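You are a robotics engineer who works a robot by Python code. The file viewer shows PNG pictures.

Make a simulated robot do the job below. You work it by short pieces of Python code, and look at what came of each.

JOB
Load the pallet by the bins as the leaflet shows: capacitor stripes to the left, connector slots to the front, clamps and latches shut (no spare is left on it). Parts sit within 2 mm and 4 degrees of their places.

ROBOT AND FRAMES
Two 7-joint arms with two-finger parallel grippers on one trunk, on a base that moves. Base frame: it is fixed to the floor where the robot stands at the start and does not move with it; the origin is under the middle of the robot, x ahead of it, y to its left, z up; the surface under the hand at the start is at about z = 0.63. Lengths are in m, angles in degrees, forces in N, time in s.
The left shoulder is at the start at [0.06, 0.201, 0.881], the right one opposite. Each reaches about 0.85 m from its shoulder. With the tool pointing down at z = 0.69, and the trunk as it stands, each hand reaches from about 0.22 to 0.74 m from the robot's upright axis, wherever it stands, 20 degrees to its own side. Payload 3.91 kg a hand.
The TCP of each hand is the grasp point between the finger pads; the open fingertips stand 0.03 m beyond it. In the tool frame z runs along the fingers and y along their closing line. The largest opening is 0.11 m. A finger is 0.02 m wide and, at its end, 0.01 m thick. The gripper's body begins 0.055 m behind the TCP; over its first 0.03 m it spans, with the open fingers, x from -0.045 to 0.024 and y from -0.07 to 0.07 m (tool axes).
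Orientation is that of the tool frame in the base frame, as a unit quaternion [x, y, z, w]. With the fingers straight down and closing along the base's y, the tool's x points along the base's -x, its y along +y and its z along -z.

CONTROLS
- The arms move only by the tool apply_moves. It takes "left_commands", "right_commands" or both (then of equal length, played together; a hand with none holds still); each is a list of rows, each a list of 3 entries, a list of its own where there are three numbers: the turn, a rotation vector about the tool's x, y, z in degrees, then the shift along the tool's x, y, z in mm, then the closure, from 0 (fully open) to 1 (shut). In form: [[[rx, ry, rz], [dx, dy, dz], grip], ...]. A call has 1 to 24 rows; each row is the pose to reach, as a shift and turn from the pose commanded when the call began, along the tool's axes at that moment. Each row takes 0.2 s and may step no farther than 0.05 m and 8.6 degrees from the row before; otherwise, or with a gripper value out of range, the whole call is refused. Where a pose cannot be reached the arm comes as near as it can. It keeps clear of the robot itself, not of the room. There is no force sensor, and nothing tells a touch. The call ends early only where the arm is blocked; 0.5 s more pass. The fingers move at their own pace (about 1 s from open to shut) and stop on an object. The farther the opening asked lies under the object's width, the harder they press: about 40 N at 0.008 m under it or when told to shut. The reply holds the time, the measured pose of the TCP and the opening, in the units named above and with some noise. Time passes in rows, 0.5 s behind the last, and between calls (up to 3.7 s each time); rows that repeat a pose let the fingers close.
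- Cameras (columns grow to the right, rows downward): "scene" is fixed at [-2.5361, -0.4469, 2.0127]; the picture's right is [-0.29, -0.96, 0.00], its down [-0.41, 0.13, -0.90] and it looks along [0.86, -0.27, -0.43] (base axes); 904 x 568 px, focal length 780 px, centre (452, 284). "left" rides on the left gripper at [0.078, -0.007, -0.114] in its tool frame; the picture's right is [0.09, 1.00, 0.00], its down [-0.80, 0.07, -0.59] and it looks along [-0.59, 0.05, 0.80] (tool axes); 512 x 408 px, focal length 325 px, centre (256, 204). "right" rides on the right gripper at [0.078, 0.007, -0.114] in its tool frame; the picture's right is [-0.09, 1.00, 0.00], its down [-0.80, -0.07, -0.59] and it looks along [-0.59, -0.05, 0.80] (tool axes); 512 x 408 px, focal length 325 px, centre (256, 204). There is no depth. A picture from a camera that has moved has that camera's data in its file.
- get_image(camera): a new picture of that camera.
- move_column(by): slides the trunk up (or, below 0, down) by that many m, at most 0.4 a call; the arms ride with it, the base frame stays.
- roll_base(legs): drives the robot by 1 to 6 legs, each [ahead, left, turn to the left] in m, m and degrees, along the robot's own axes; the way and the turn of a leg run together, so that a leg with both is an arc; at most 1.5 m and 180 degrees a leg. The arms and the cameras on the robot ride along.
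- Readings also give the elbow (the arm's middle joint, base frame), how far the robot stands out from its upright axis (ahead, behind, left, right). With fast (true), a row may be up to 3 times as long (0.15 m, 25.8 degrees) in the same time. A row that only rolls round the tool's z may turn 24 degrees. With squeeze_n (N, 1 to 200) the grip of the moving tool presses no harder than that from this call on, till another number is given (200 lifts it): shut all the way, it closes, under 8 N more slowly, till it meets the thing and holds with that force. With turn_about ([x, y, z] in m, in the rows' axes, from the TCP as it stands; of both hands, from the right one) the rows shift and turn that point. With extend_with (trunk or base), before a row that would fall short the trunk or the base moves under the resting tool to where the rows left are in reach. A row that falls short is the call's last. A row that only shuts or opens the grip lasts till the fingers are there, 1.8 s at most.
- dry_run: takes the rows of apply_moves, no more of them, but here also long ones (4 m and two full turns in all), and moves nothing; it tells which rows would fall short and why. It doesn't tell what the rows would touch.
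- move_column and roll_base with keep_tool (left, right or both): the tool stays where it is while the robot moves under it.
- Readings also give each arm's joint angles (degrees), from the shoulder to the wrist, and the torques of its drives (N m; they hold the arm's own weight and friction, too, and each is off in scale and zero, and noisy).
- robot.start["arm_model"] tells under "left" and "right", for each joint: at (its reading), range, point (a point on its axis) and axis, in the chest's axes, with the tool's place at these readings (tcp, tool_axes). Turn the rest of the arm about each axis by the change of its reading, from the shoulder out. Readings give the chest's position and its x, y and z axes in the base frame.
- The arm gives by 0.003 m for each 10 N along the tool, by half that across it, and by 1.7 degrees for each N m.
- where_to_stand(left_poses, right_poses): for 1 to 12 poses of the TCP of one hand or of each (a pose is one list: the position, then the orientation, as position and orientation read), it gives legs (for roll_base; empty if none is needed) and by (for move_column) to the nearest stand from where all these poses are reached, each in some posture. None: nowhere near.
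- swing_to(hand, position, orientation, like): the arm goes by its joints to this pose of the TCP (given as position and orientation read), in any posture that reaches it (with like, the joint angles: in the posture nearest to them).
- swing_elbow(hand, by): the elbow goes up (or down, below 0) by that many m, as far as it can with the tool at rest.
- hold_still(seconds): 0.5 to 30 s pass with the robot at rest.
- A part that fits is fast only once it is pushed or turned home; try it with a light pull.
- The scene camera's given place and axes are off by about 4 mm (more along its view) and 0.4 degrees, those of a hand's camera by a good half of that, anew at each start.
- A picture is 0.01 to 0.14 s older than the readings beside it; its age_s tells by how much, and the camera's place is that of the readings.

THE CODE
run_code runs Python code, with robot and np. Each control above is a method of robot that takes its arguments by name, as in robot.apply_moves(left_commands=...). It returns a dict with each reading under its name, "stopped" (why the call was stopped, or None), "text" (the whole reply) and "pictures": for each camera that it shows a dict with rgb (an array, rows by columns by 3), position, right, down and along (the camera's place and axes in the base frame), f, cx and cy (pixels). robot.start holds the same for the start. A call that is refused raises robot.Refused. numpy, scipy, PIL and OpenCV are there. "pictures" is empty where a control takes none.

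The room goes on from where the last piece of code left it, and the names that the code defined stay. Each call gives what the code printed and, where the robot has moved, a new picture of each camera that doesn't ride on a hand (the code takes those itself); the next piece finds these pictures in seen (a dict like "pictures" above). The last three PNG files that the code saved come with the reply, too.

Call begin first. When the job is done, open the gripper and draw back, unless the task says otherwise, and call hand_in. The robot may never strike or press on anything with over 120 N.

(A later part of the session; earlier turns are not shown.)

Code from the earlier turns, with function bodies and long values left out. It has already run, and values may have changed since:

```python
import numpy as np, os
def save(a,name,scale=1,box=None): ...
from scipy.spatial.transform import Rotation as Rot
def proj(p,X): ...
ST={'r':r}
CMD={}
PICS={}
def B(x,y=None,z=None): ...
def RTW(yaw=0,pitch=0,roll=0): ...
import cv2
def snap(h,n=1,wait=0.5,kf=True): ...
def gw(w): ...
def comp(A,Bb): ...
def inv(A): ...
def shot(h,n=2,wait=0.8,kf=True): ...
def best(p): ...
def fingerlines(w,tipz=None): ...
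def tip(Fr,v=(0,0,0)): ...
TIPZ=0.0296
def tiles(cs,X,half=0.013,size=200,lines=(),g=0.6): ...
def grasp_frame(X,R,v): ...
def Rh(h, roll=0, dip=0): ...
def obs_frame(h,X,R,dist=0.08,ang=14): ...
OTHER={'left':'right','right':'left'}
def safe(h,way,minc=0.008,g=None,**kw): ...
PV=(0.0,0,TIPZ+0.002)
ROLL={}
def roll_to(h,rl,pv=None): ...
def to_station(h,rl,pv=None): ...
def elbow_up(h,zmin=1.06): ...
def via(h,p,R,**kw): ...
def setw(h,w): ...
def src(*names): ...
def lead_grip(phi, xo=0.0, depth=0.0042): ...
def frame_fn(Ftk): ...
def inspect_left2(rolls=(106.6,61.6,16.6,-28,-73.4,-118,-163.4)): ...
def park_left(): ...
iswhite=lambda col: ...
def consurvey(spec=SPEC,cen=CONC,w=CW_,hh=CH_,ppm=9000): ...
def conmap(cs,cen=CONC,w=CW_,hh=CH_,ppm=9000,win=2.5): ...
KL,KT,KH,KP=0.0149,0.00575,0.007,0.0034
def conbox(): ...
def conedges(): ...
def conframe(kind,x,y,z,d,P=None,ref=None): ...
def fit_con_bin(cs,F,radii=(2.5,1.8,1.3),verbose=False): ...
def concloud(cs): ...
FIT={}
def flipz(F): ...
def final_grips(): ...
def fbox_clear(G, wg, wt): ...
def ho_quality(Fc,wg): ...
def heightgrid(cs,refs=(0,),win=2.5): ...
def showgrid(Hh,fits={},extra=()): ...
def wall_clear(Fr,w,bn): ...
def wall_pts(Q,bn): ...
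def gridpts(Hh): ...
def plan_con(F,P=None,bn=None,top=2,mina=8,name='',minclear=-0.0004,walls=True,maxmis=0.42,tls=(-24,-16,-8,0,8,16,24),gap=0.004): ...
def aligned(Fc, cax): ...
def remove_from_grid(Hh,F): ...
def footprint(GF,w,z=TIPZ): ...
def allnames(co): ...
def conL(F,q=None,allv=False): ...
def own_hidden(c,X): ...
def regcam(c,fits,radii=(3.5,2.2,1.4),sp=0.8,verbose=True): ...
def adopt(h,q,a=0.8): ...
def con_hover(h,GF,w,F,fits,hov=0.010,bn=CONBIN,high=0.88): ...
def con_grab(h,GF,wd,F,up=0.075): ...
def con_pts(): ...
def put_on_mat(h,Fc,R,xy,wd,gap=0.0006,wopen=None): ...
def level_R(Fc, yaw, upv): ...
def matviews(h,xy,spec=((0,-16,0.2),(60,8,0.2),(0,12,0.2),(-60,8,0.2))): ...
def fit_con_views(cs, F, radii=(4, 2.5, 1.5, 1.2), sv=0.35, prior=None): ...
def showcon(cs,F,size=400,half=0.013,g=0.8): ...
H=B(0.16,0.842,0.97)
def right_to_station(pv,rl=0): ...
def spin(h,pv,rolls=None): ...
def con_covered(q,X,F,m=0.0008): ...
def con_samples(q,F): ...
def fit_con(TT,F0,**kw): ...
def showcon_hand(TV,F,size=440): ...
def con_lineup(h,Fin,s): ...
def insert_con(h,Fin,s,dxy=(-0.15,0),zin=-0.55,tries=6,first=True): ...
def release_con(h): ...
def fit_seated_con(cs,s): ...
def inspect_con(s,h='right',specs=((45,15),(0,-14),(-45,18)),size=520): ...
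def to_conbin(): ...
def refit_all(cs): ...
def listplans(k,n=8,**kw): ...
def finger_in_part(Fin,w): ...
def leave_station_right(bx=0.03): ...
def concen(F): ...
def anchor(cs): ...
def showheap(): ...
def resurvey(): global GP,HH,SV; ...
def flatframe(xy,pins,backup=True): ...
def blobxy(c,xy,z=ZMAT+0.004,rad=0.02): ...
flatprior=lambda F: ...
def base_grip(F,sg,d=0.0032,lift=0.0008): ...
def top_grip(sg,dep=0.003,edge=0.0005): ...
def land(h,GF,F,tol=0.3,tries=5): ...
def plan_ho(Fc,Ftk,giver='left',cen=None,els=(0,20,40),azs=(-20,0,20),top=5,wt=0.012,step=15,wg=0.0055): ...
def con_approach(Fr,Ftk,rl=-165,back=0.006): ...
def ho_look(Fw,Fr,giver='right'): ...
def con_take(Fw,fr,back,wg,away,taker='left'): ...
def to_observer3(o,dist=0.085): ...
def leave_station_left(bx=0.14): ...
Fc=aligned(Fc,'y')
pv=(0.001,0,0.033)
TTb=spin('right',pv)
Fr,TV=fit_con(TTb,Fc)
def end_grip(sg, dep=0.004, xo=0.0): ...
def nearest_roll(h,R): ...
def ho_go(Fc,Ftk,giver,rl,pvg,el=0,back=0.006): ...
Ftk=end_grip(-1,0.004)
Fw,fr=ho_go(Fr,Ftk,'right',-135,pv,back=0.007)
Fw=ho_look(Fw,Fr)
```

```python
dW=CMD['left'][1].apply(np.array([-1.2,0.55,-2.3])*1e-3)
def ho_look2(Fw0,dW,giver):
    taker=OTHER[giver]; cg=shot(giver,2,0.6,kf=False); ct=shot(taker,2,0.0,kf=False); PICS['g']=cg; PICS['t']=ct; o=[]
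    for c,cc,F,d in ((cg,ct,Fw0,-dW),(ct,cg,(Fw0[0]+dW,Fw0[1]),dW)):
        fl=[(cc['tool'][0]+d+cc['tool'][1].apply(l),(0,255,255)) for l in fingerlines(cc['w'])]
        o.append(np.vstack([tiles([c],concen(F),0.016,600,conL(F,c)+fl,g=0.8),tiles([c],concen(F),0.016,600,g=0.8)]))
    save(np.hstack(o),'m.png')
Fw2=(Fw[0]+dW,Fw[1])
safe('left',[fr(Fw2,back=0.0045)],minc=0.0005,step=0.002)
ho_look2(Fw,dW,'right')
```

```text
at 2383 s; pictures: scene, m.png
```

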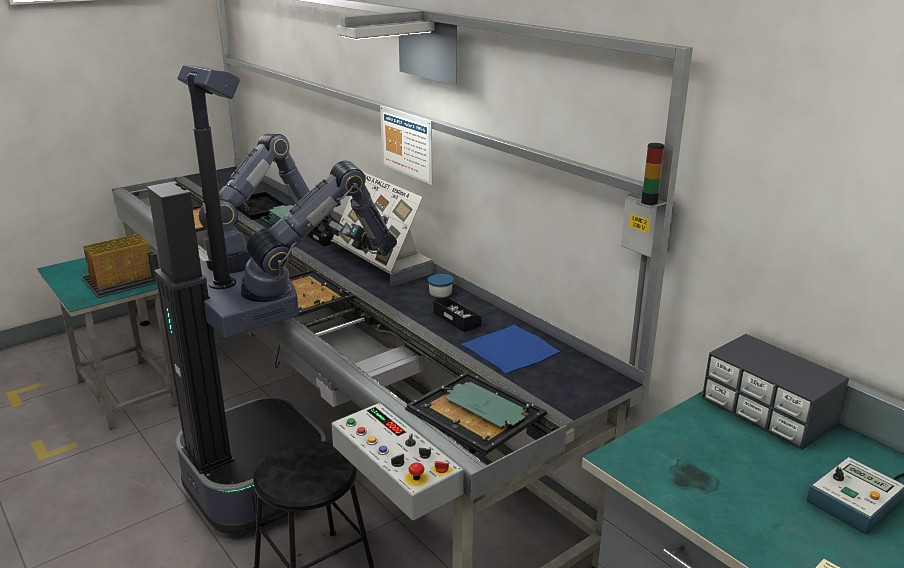

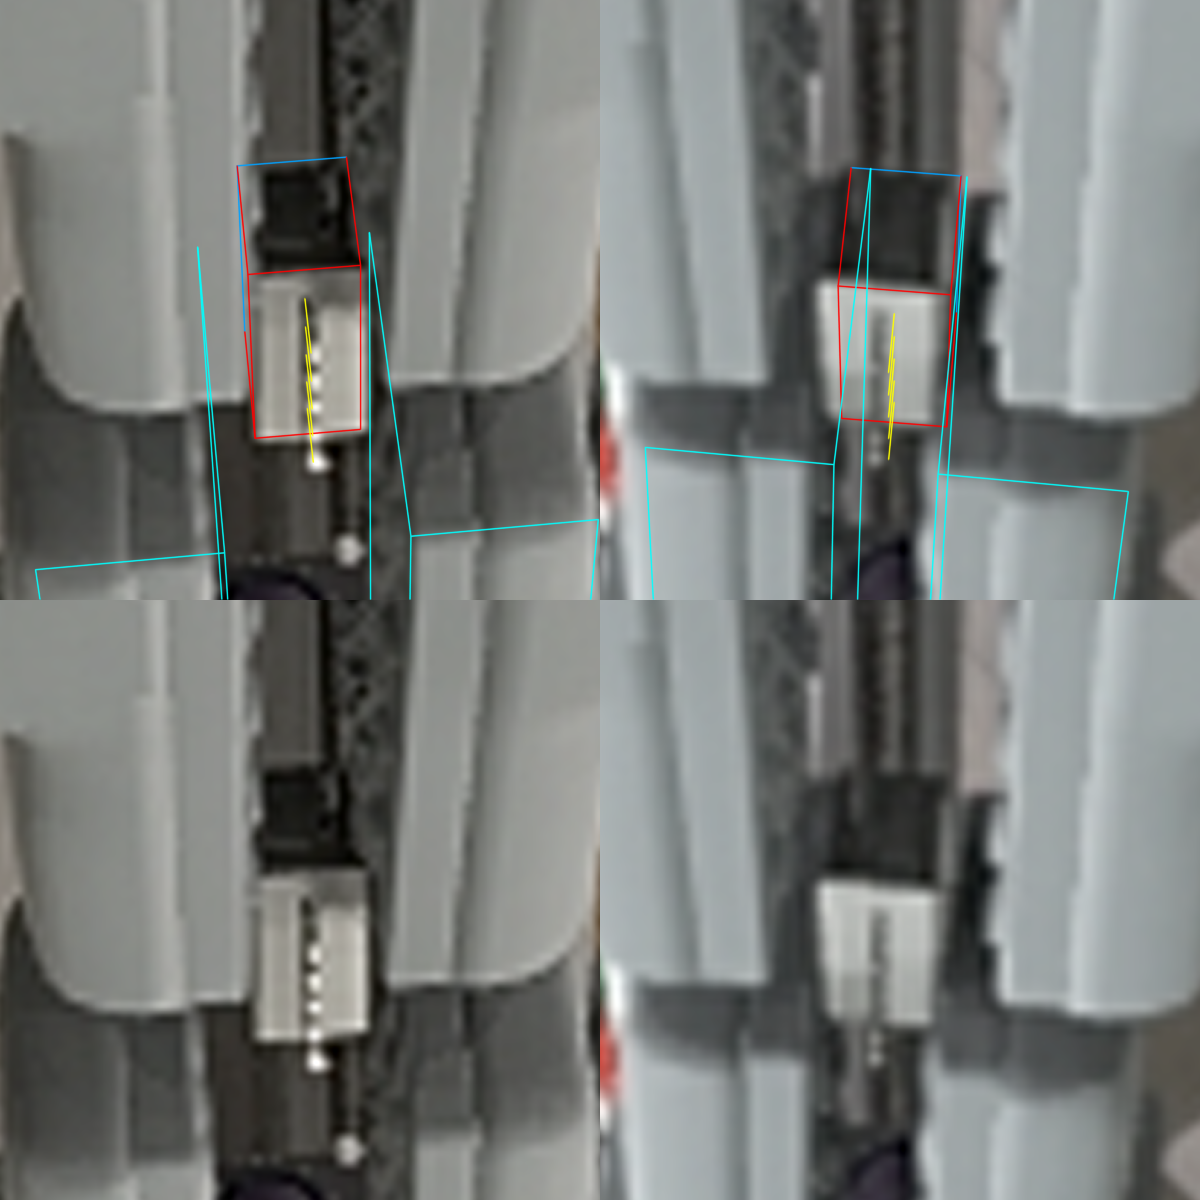

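```python
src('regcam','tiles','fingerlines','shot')
for i in range(3):
    cg=shot('right',2,0.3,kf=False); ct=shot('left',2,0.0,kf=False)
    Fw_=comp(cg['tool'],Fr); Fl_=comp(inv(ct['tool']),Fw_); print('part in left tool (readings)',((Fl_[0]+Fl_[1].apply([KL/2,0,0]))*1e3).round(2))
    c2=regcam(ct,[(Fw_[0]+dW*0+ct['tool'][1].apply([-0.0012,0,-0.0023]),Fw_[1])],radii=(4,2.5,1.5),sp=0.5)
    print(ct['tool'][1].inv().apply(tip(c2['tool'])-tip(ct['tool']))*1e3)
```

```text
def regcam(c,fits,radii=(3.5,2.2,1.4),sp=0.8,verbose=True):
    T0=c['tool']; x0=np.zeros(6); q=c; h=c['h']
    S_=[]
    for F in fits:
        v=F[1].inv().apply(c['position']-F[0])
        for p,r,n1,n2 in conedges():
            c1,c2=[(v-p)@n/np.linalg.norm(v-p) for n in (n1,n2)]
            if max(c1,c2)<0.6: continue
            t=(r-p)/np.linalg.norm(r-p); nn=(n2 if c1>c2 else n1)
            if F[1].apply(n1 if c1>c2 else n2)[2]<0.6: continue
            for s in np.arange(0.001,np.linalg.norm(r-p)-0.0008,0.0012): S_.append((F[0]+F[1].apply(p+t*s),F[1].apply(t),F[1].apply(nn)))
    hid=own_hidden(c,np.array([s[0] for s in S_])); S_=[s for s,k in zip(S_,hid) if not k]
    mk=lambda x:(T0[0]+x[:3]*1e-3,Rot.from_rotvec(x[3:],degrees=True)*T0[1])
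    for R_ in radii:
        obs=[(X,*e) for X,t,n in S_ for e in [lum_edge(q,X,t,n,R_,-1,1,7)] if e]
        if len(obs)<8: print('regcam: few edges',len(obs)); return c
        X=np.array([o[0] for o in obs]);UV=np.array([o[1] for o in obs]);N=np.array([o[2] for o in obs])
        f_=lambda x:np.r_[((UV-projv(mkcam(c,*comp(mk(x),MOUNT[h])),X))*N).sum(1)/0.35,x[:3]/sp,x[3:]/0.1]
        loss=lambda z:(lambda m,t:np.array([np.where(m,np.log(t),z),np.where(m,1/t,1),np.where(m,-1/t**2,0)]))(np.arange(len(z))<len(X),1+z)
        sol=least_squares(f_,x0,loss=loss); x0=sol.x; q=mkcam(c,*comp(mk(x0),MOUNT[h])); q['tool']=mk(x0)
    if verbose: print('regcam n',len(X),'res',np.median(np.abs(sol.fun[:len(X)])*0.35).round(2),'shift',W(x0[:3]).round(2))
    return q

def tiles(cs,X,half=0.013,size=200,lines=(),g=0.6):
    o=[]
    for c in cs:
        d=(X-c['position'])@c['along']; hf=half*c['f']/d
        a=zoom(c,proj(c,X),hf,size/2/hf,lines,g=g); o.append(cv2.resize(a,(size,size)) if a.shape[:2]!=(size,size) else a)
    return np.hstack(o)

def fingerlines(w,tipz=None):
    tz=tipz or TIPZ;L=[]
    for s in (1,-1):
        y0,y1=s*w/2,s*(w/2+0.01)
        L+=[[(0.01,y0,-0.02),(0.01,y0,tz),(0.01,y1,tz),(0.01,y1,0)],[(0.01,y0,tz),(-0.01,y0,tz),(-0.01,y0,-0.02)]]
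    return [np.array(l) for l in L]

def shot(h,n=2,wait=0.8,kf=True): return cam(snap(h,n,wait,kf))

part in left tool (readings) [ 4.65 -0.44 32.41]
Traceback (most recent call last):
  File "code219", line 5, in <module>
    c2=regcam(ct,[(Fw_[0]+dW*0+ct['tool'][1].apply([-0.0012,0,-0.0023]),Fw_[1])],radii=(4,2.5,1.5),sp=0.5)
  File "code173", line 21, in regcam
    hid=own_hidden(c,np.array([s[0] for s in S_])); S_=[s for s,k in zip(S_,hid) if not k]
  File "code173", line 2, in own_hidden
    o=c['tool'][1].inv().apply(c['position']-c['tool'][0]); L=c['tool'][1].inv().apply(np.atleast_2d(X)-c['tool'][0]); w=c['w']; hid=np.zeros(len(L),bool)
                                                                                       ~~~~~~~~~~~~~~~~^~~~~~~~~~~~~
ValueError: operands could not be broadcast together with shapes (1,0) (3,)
at 2384 s; pictures: scene
```

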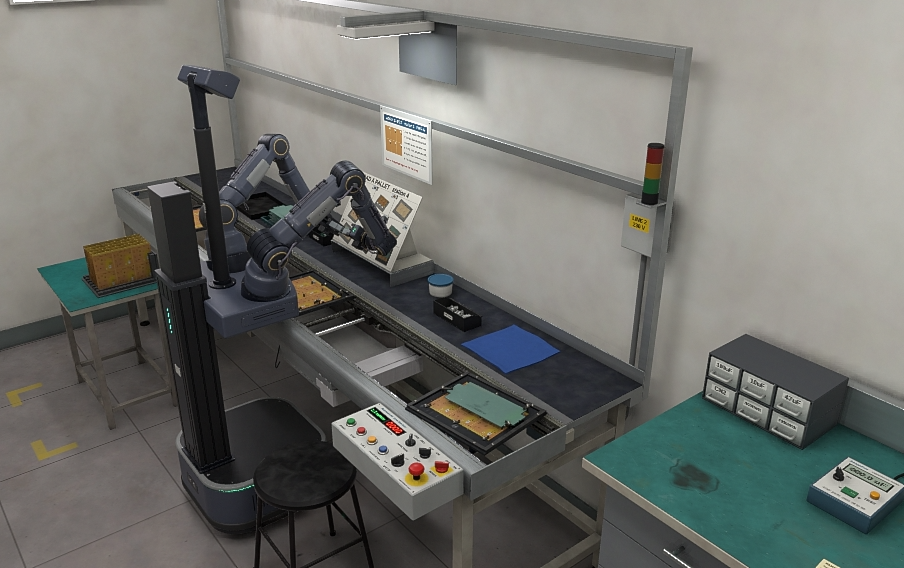

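```python
X=concen(Fw); RL=ct['tool'][1]
for a in np.eye(3): print(a,(np.array(proj(ct,X+RL.apply(a)*1e-3))-np.array(proj(ct,X))).round(2))
print(proj(ct,X),proj(ct,ct['tool'][0]))
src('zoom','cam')
save(np.hstack([cv2.resize(cg['rgb'],None,fx=1.7,fy=1.7),cv2.resize(ct['rgb'],None,fx=1.7,fy=1.7)]),'m.png')
```

```text
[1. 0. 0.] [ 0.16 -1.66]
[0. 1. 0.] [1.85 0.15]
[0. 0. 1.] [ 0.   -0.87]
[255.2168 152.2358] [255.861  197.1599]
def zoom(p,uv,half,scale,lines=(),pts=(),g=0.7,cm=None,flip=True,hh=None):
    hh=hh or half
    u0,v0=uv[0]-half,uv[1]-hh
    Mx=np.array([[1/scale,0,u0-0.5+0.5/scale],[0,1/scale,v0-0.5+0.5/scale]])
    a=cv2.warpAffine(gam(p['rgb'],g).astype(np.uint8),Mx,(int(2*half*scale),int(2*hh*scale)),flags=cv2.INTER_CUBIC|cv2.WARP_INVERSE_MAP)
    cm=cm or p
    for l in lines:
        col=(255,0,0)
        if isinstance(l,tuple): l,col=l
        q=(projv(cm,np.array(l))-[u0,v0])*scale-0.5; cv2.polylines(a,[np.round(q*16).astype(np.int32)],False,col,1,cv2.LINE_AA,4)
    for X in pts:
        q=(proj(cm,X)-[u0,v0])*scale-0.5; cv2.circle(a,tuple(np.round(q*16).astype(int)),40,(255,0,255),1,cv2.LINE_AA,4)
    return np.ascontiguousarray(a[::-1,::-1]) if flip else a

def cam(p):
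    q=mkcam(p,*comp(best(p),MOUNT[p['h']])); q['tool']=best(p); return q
at 2384 s; pictures: m.png
```

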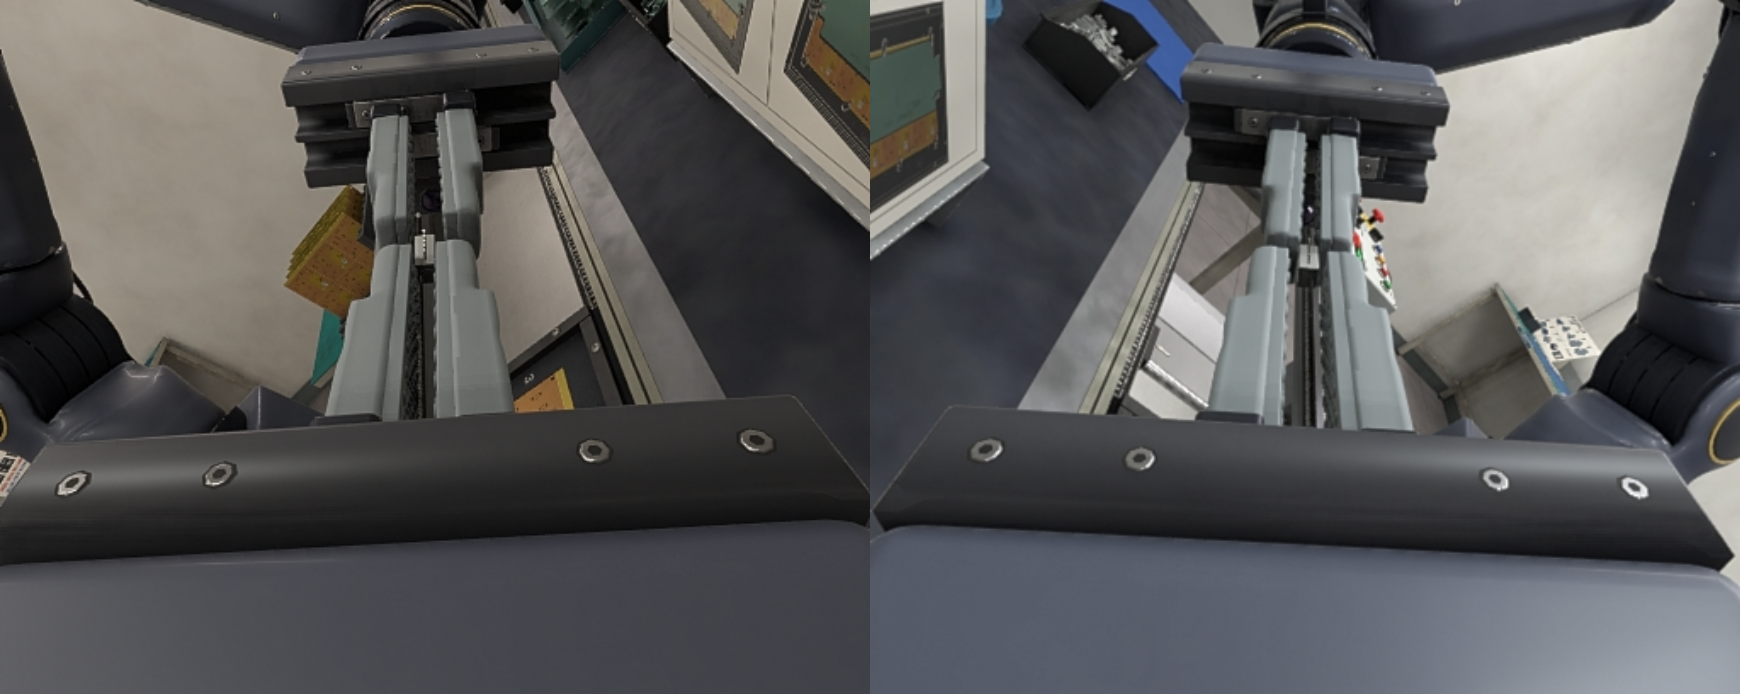

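```python
dW=CMD['left'][1].apply(np.array([-1.2,1.25,-2.3])*1e-3); Fw2=(Fw[0]+dW,Fw[1])
safe('left',[fr(Fw2,back=0.0045)],minc=0.0005,step=0.002); safe('left',[fr(Fw2,back=0.0)],minc=0.0005,step=0.002)
ho_look2(Fw,dW,'right')
```

```text
at 2386 s; pictures: scene, m.png
```

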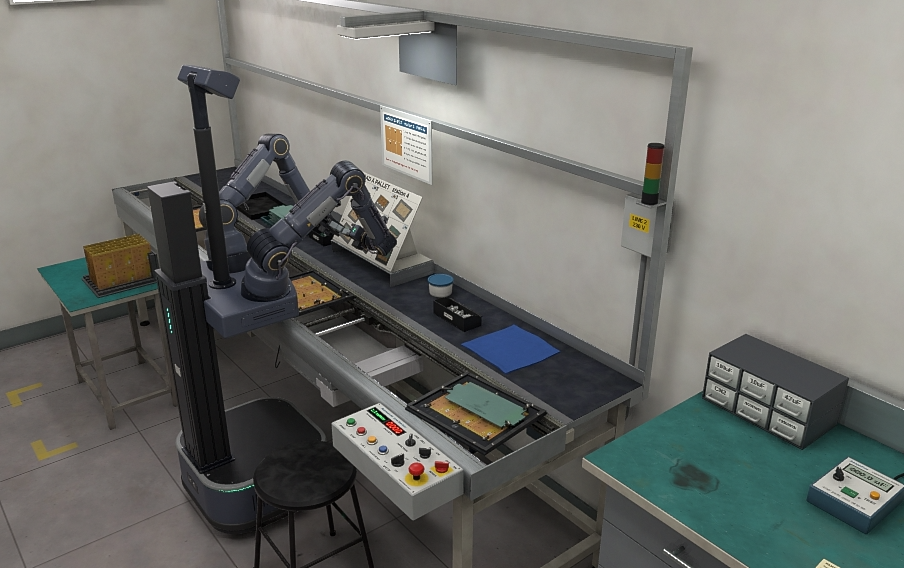

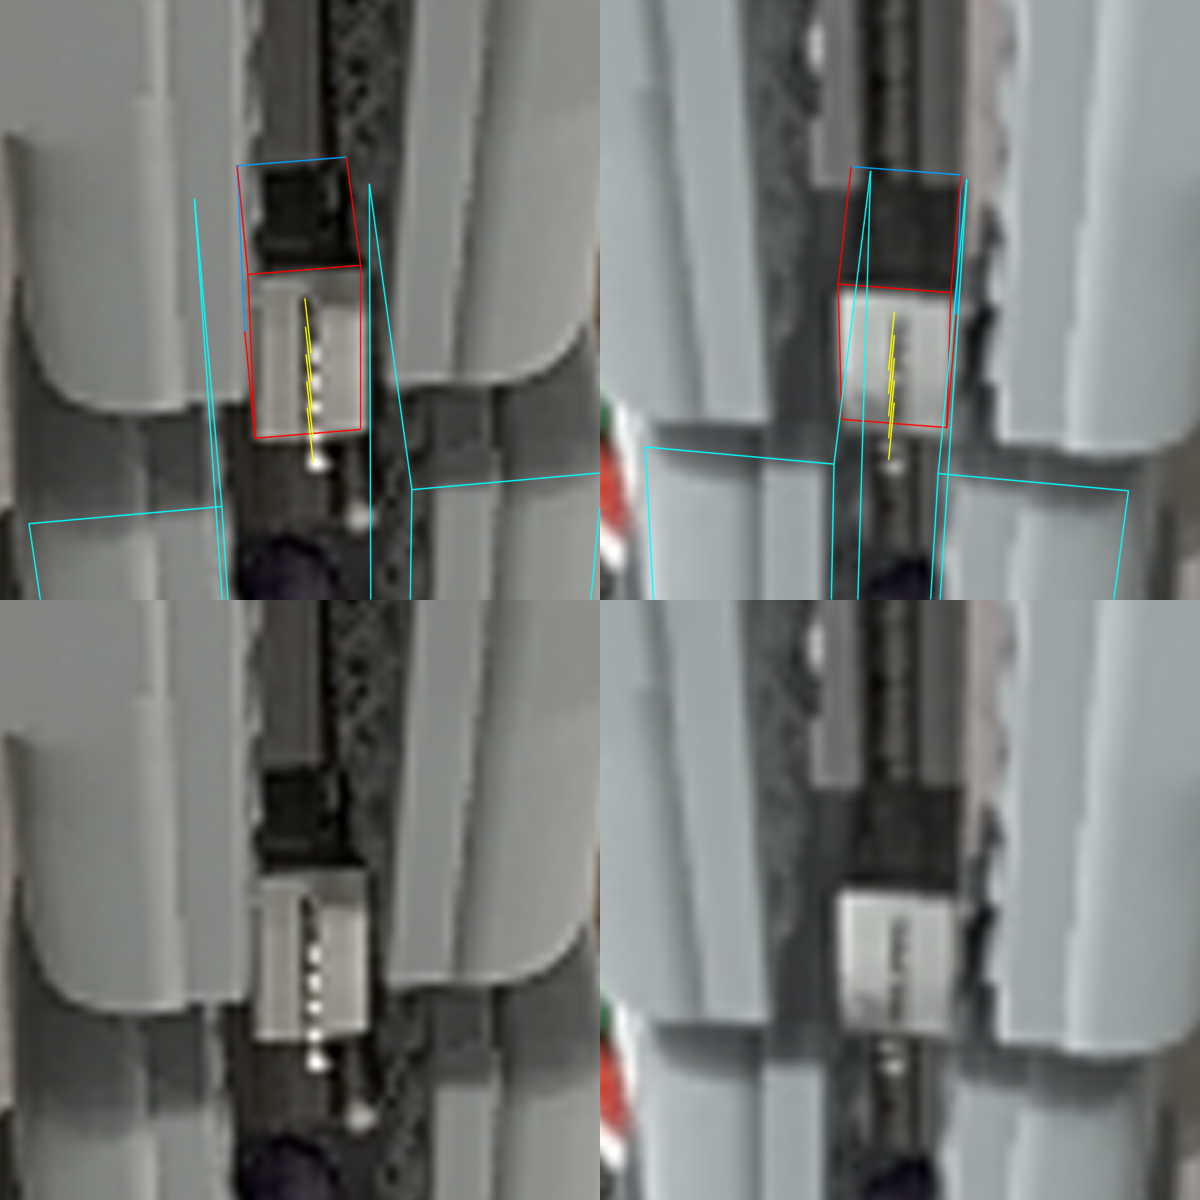

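```python
con_take(Fw2,fr,0.0,0.0055,(0,0,-3))
Fo=to_observer3('right'); pv=(0,0,0.033); to_station('left',ROLL['left'],pv); elbow_up('left'); safe('right',[Fo],g=gw(0.014))
TTl=spin('left',pv,(-163.4,-118,-73.4,-28,16.6,61.6,106.6)); Fl,TV=fit_con(TTl,Ftk); save(showcon_hand(TV,Fl),'m.png')
print(Ftk[0]*1e3)
Ftk2=top_grip(1,0.0034)
res=plan_ho(Fl,Ftk2,giver='left',els=(0,20,45,70,90),azs=(0,),top=8)
```

```text
left width 0.0054 None
right width 0.0123 None
giver open 0.0153
right width 0.0153 None
held 0.0054
{'fs': (32, 0.29), 'ft': (23, 0.45), 'ld': (32, 0.09), 'fi': (48, 0.18), 'cs': (245, 0.13)} bias [ 1.09 -0.21 -0.   -0.44] shift [[0.65, -0.93], [1.03, -0.64], [0.81, -1.06], [0.33, -0.39], [0.52, -0.74], [0.48, -0.55], [0.45, -0.79]]
origin [ 4.33 -0.1  33.4 ] axis [-0.9997  0.0238 -0.0069] x [ 0.007  0.    -1.   ] lead tips [ 7.83 -0.19 33.43]
[ 3.5   0.   33.05]
hand gap 3.3 3.3
score 43.0 el 0 az 0 roll 45 margins 53 30 elbows 1.16 1.38 env 0.099 giver z [-0.01  0.71 -0.71] x [-1.    0.01  0.02] [34. 62. 36. 99. 48. 54. -5.] [-65.  36. -27. 122. -87.  27.  27.]
score 43.0 el 0 az 0 roll 60 margins 52 40 elbows 1.16 1.38 env 0.091 giver z [-0.01  0.5  -0.87] x [-1.    0.02  0.02] [ 34.  61.  34. 100.  49.  55.   9.] [-46.  32.  -9. 112. -54.  36. -13.]
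score 43.0 el 0 az 0 roll 75 margins 52 51 elbows 1.17 1.36 env 0.089 giver z [-0.01  0.26 -0.97] x [-1.    0.02  0.01] [ 33.  61.  32. 100.  51.  55.  22.] [-33.  34.   2. 101. -36.  50. -35.]
score 43.0 el 0 az 0 roll 90 margins 51 49 elbows 1.17 1.34 env 0.092 giver z [-0.01  0.   -1.  ] x [-1.    0.02  0.01] [ 31.  60.  31. 101.  53.  56.  36.] [-26.  40.   7.  87. -24.  66. -47.]
score 43.0 el 0 az 0 roll 105 margins 51 33 elbows 1.18 1.31 env 0.100 giver z [-0.01 -0.26 -0.97] x [-1.    0.02  0.  ] [ 30.  59.  28. 101.  55.  58.  49.] [-22.  49.   8.  73. -16.  82. -54.]
score 42.0 el 20 az 0 roll 60 margins 49 32 elbows 1.25 1.38 env 0.106 giver z [ 0.29  0.5  -0.82] x [-0.95  0.02 -0.33] [ 22.  47.  26. 103.  45.  47.  21.] [-39.  25. -12. 120. -48.  13. -17.]
score 42.0 el 20 az 0 roll 75 margins 49 43 elbows 1.26 1.35 env 0.104 giver z [ 0.32  0.26 -0.91] x [-0.94  0.02 -0.33] [ 20.  46.  23. 103.  48.  48.  34.] [-12.  28.  16. 109. -27.  34. -45.]
score 42.0 el 20 az 0 roll 90 margins 48 57 elbows 1.26 1.33 env 0.107 giver z [ 0.34  0.   -0.94] x [-0.94  0.02 -0.34] [ 18.  45.  20. 104.  51.  50.  47.] [ -4.  36.  24.  95. -18.  53. -56.]
at 2420 s; pictures: scene, m2.png, m.png
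```

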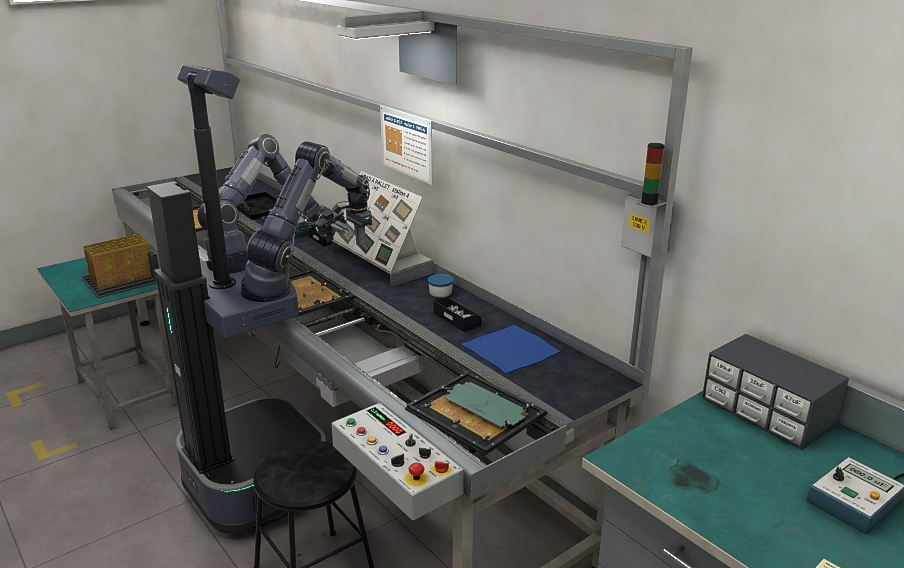

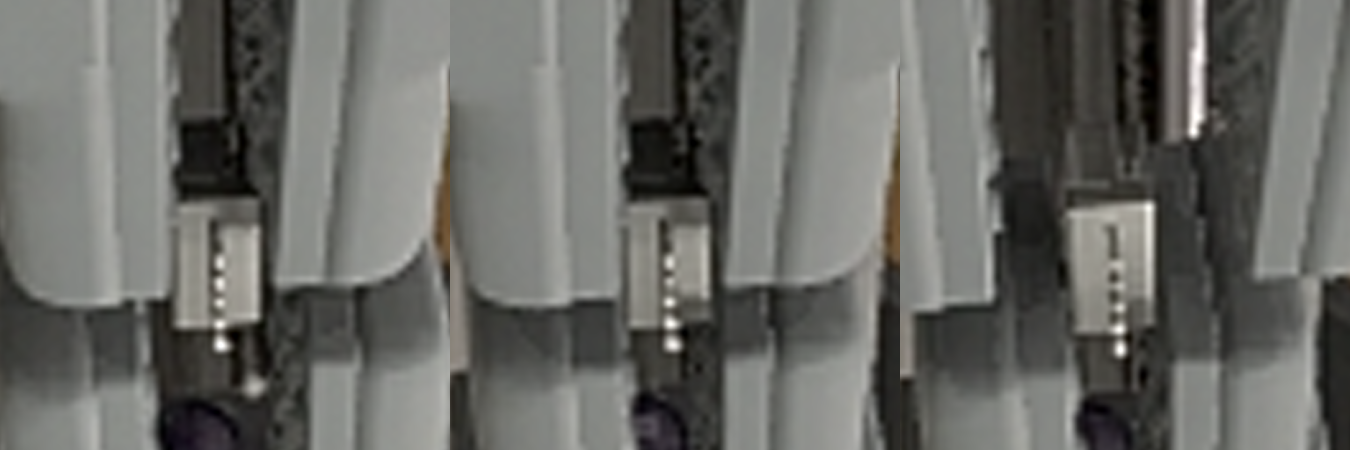

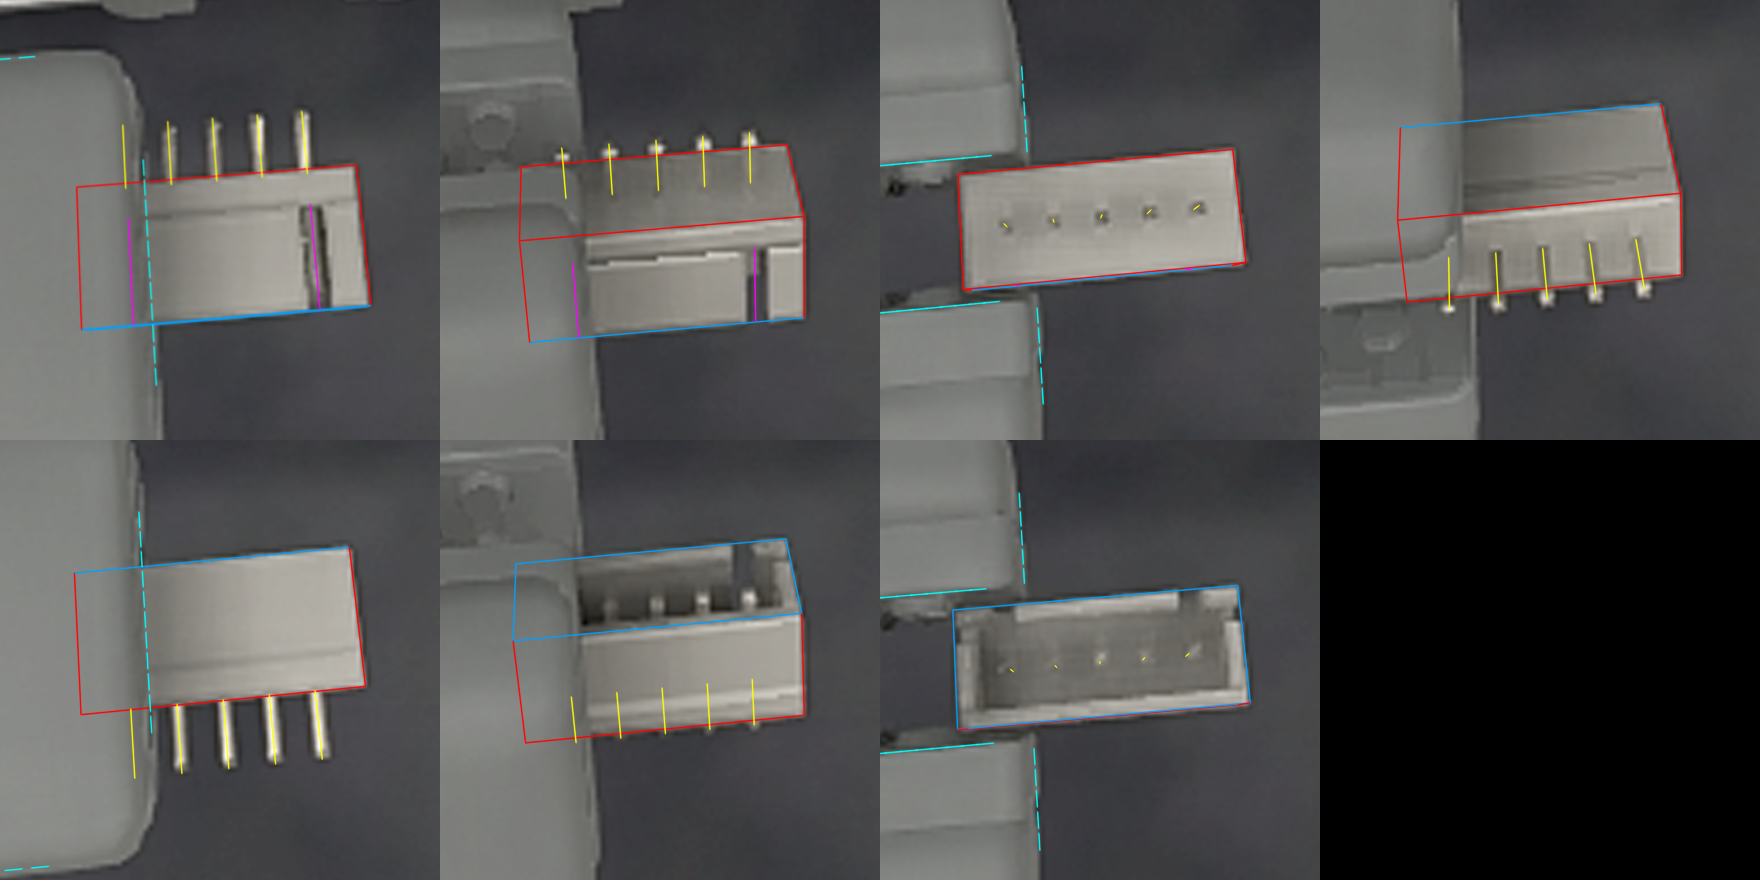

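```python
Ftk=Ftk2
Fw,fr=ho_go(Fl,Ftk,'left',90,pv,el=20,back=0.007)
Fw=comp(shot('left',2,0.3,kf=False)['tool'],Fl); dW=np.zeros(3)
ho_look2(Fw,dW,'left')
```

```text
giver roll 92 dip 70 rest 1
right width 0.0103 None
[-39.6, 35.8, -25.5, 95.3, 17.5, 52.8, -83.3]
at 2438 s; pictures: scene, m.png
```

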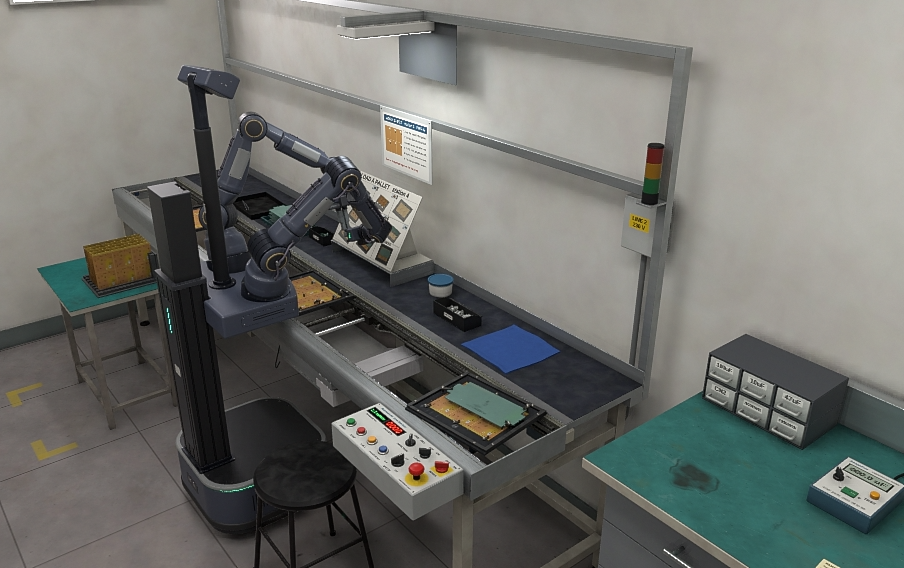

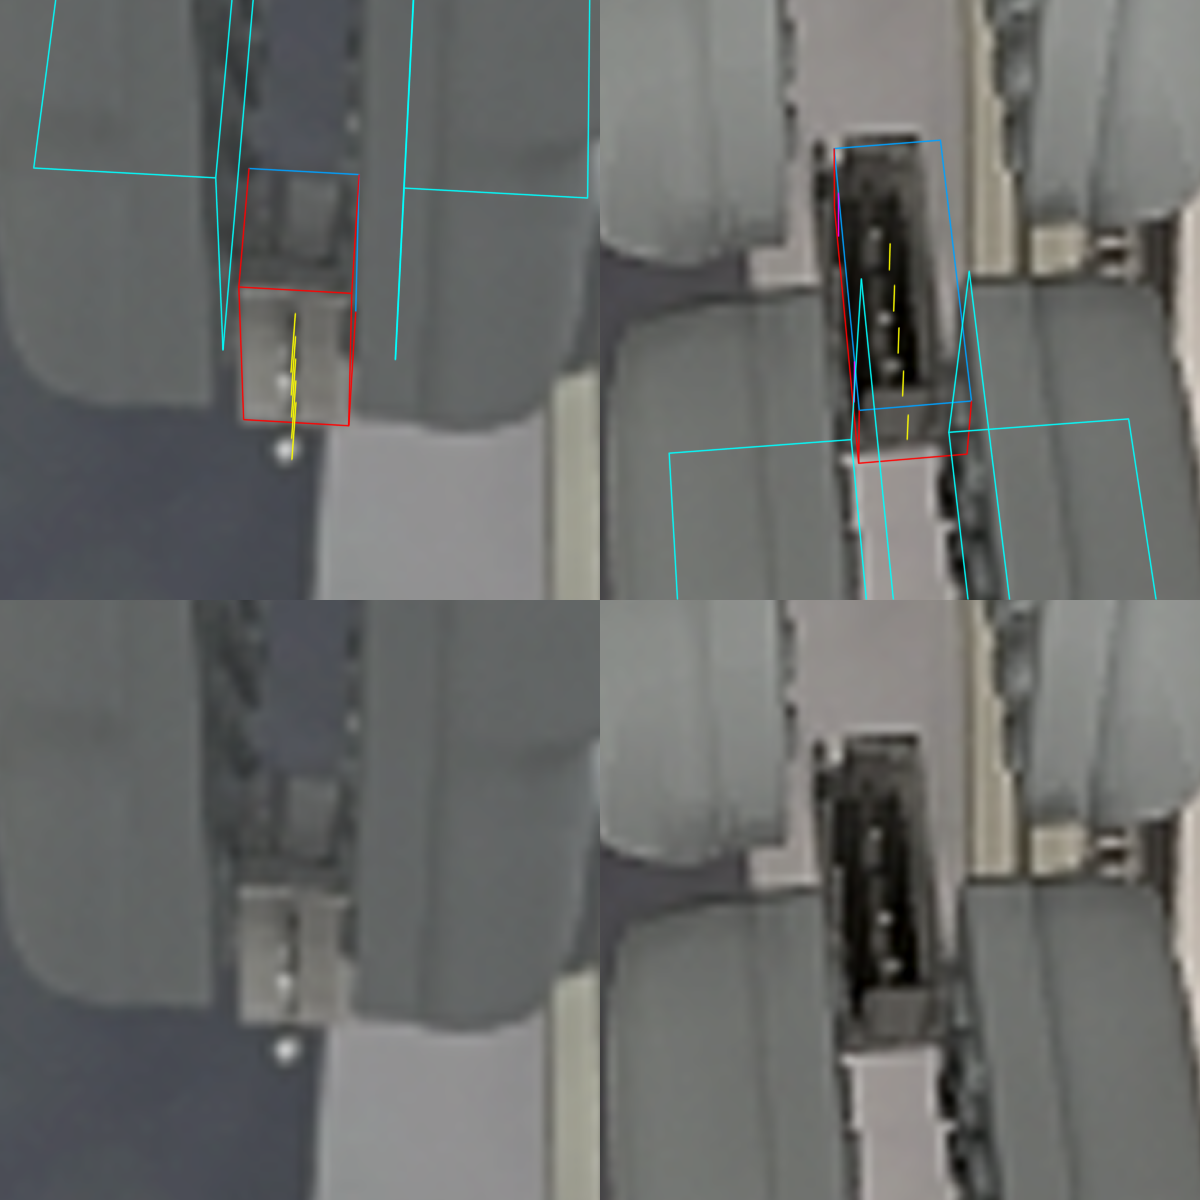

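```python
setw('right',0.046)
def ho_depth(Fw0,dW,giver):
    taker=OTHER[giver]; cg=shot(giver,3,0.6,kf=False); T_=best(snap(taker,2,0,False)); w=ST['r'][taker+'_width']; o=[]
    fl=[(T_[0]-dW+T_[1].apply(l),(0,255,255)) for l in fingerlines(w)+[np.array([(-0.01,s*w/2,TIPZ),(-0.01,s*(w/2+0.01),TIPZ),(-0.01,s*(w/2+0.01),0)]) for s in (1,-1)]+[np.array([(0.01,s*(w/2+0.01),TIPZ),(-0.01,s*(w/2+0.01),TIPZ)]) for s in (1,-1)]]
    for s in (1,-1):
        X=T_[0]-dW+T_[1].apply([0,s*(w/2+0.005),TIPZ-0.002]); o.append(np.vstack([tiles([cg],X,0.016,600,fl,g=0.7),tiles([cg],X,0.016,600,g=0.7)]))
    v=(X-cg['position']); print('giver ray in taker axes',T_[1].inv().apply(v/np.linalg.norm(v)).round(2),[ (np.array(proj(cg,X))-np.array(proj(cg,X+T_[1].apply(a)*1e-3))).round(2) for a in np.eye(3)],'px per tile px',round(0.016*cg['f']/((X-cg['position'])@cg['along'])/300,4))
    save(np.hstack(o),'m.png')
ho_depth(Fw,dW,'left')
```

```text
right width 0.0462 None
giver ray in taker axes [-0.86 -0.12 -0.49] [array([ 0.22, -0.88]), array([-1.79, -0.1 ]), array([0.06, 1.57])] px per tile px 0.0951
at 2440 s; pictures: scene, m.png
```

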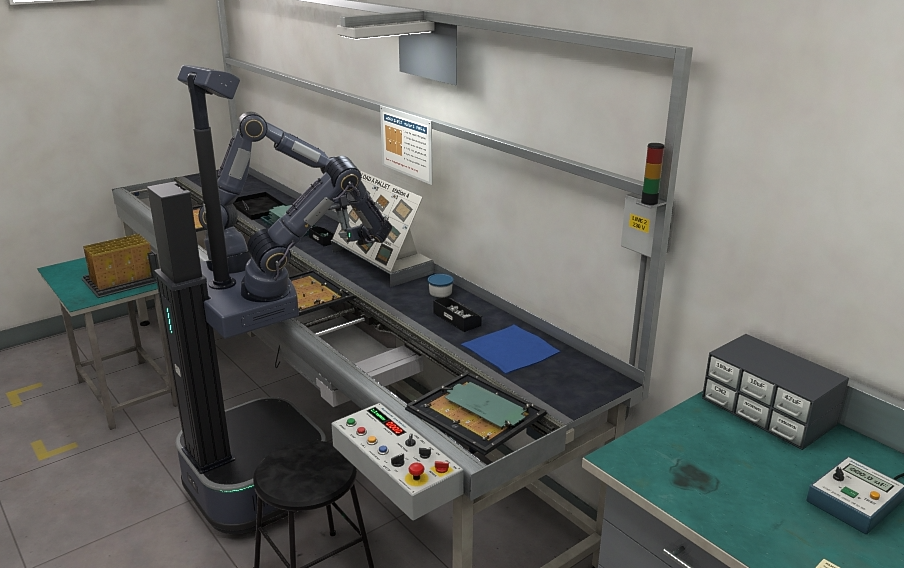

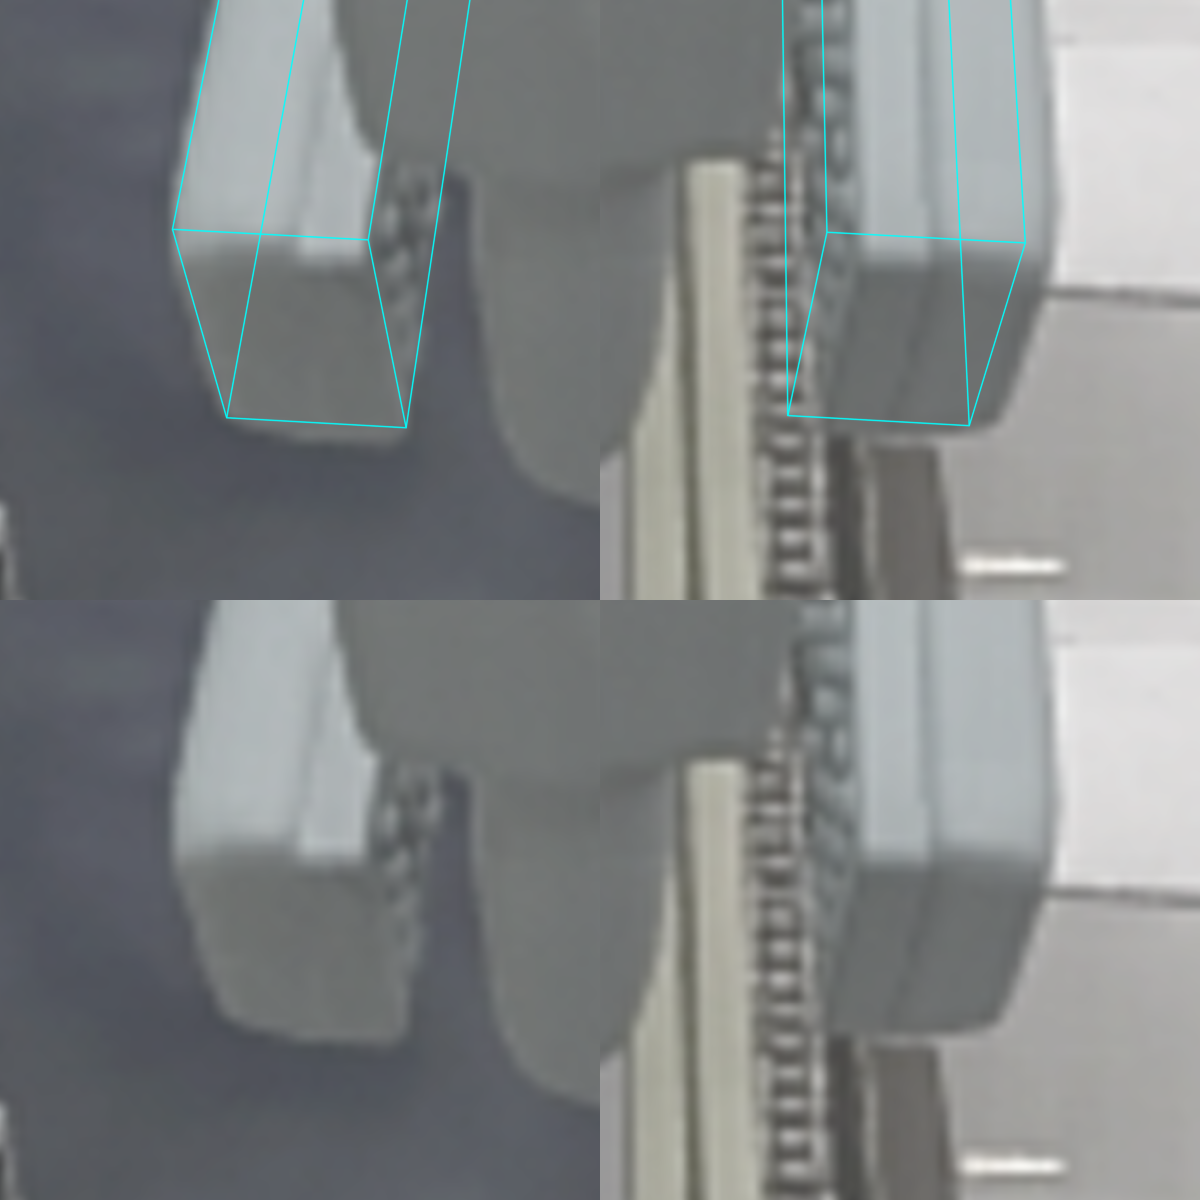

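```python
setw('right',0.010)
dW=CMD['right'][1].apply(np.array([0,0.75,-1.1])*1e-3); Fw2=(Fw[0]+dW,Fw[1])
safe('right',[fr(Fw2,back=0.005)],minc=0.0005,step=0.002); safe('right',[fr(Fw2,back=0.0)],minc=0.0005,step=0.002)
ho_look2(Fw,dW,'left')
```

```text
right width 0.0103 None
at 2442 s; pictures: scene, m.png
```

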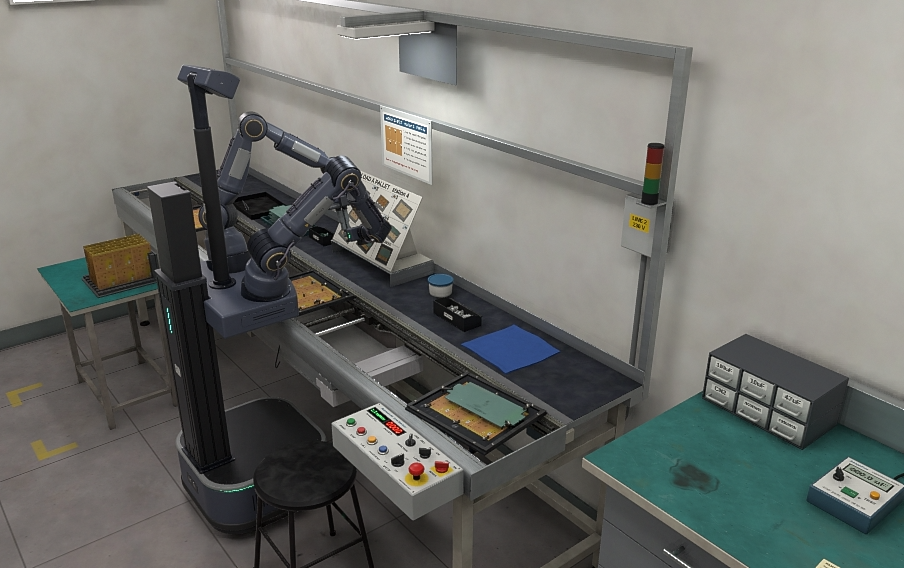

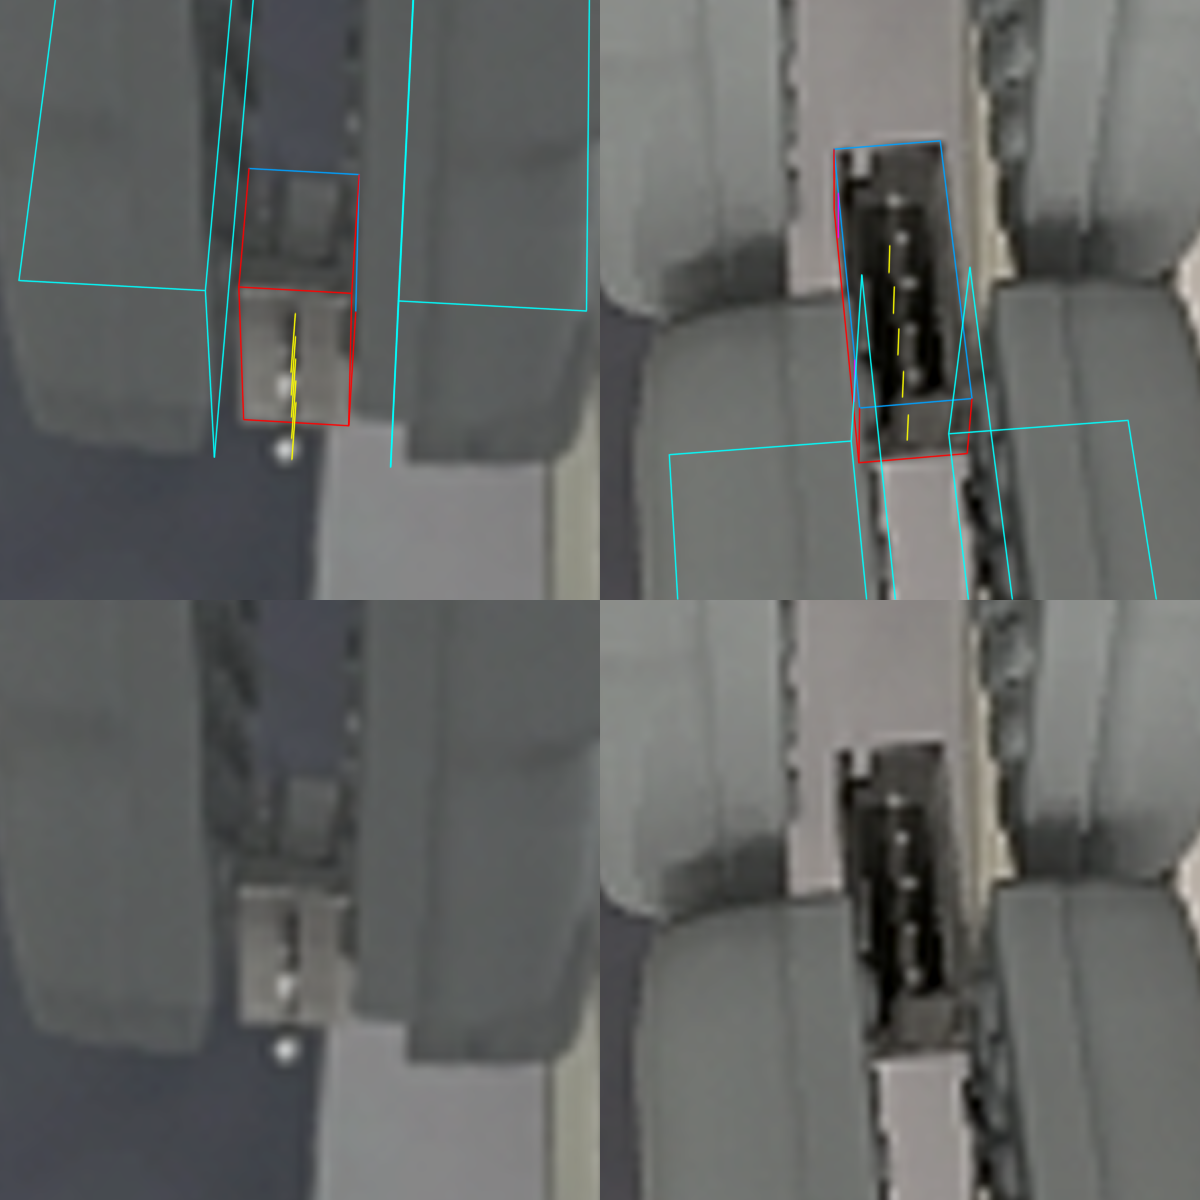

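```python
con_take(Fw2,fr,0.0,0.0055,(0,0,-3),taker='right')
def to_observer4(o,dist=0.085):
    Fo=obs_frame(o,H,RTW(0,1),dist,16); s=1 if o=='right' else -1; p=CMD[o]
    safe(o,[(p[0]+B(0.10*s,0,0.0),p[1])]); via(o,Fo[0]+B(0.14*s,-0.02,0.03),Fo[1],step=0.03); return Fo
Fo=to_observer3('left'); pv=(0.007,0,0.032); to_station('right',ROLL['right'],pv); elbow_up('right'); safe('left',[Fo],g=gw(0.014))
TTb=spin('right',pv); Fr,TV=fit_con(TTb,Ftk); save(showcon_hand(TV,Fr),'m.png'); print(Ftk[0]*1e3)
```

```text
right width 0.0054 None
left width 0.0113 None
giver open 0.0113
left width 0.0144 None
held 0.0054
{'fs': (19, 0.39), 'ft': (33, 0.36), 'ld': (108, 0.1), 'fi': (48, 0.26), 'cs': (136, 0.17)} bias [ 3.64  0.05  0.   -0.92] shift [[-0.27, 0.42], [0.05, 0.36], [-0.09, -0.29], [-0.64, -0.42], [-0.18, -0.47], [-0.59, -0.48], [-0.68, -0.09]]
origin [ 9.9   0.12 31.67] axis [-0.0049 -0.0179 -0.9998] x [ 1.     0.002 -0.005] lead tips [ 9.91  0.18 35.17]
[ 9.8  0.  33.2]
at 2476 s; pictures: scene, m2.png, m.png
```

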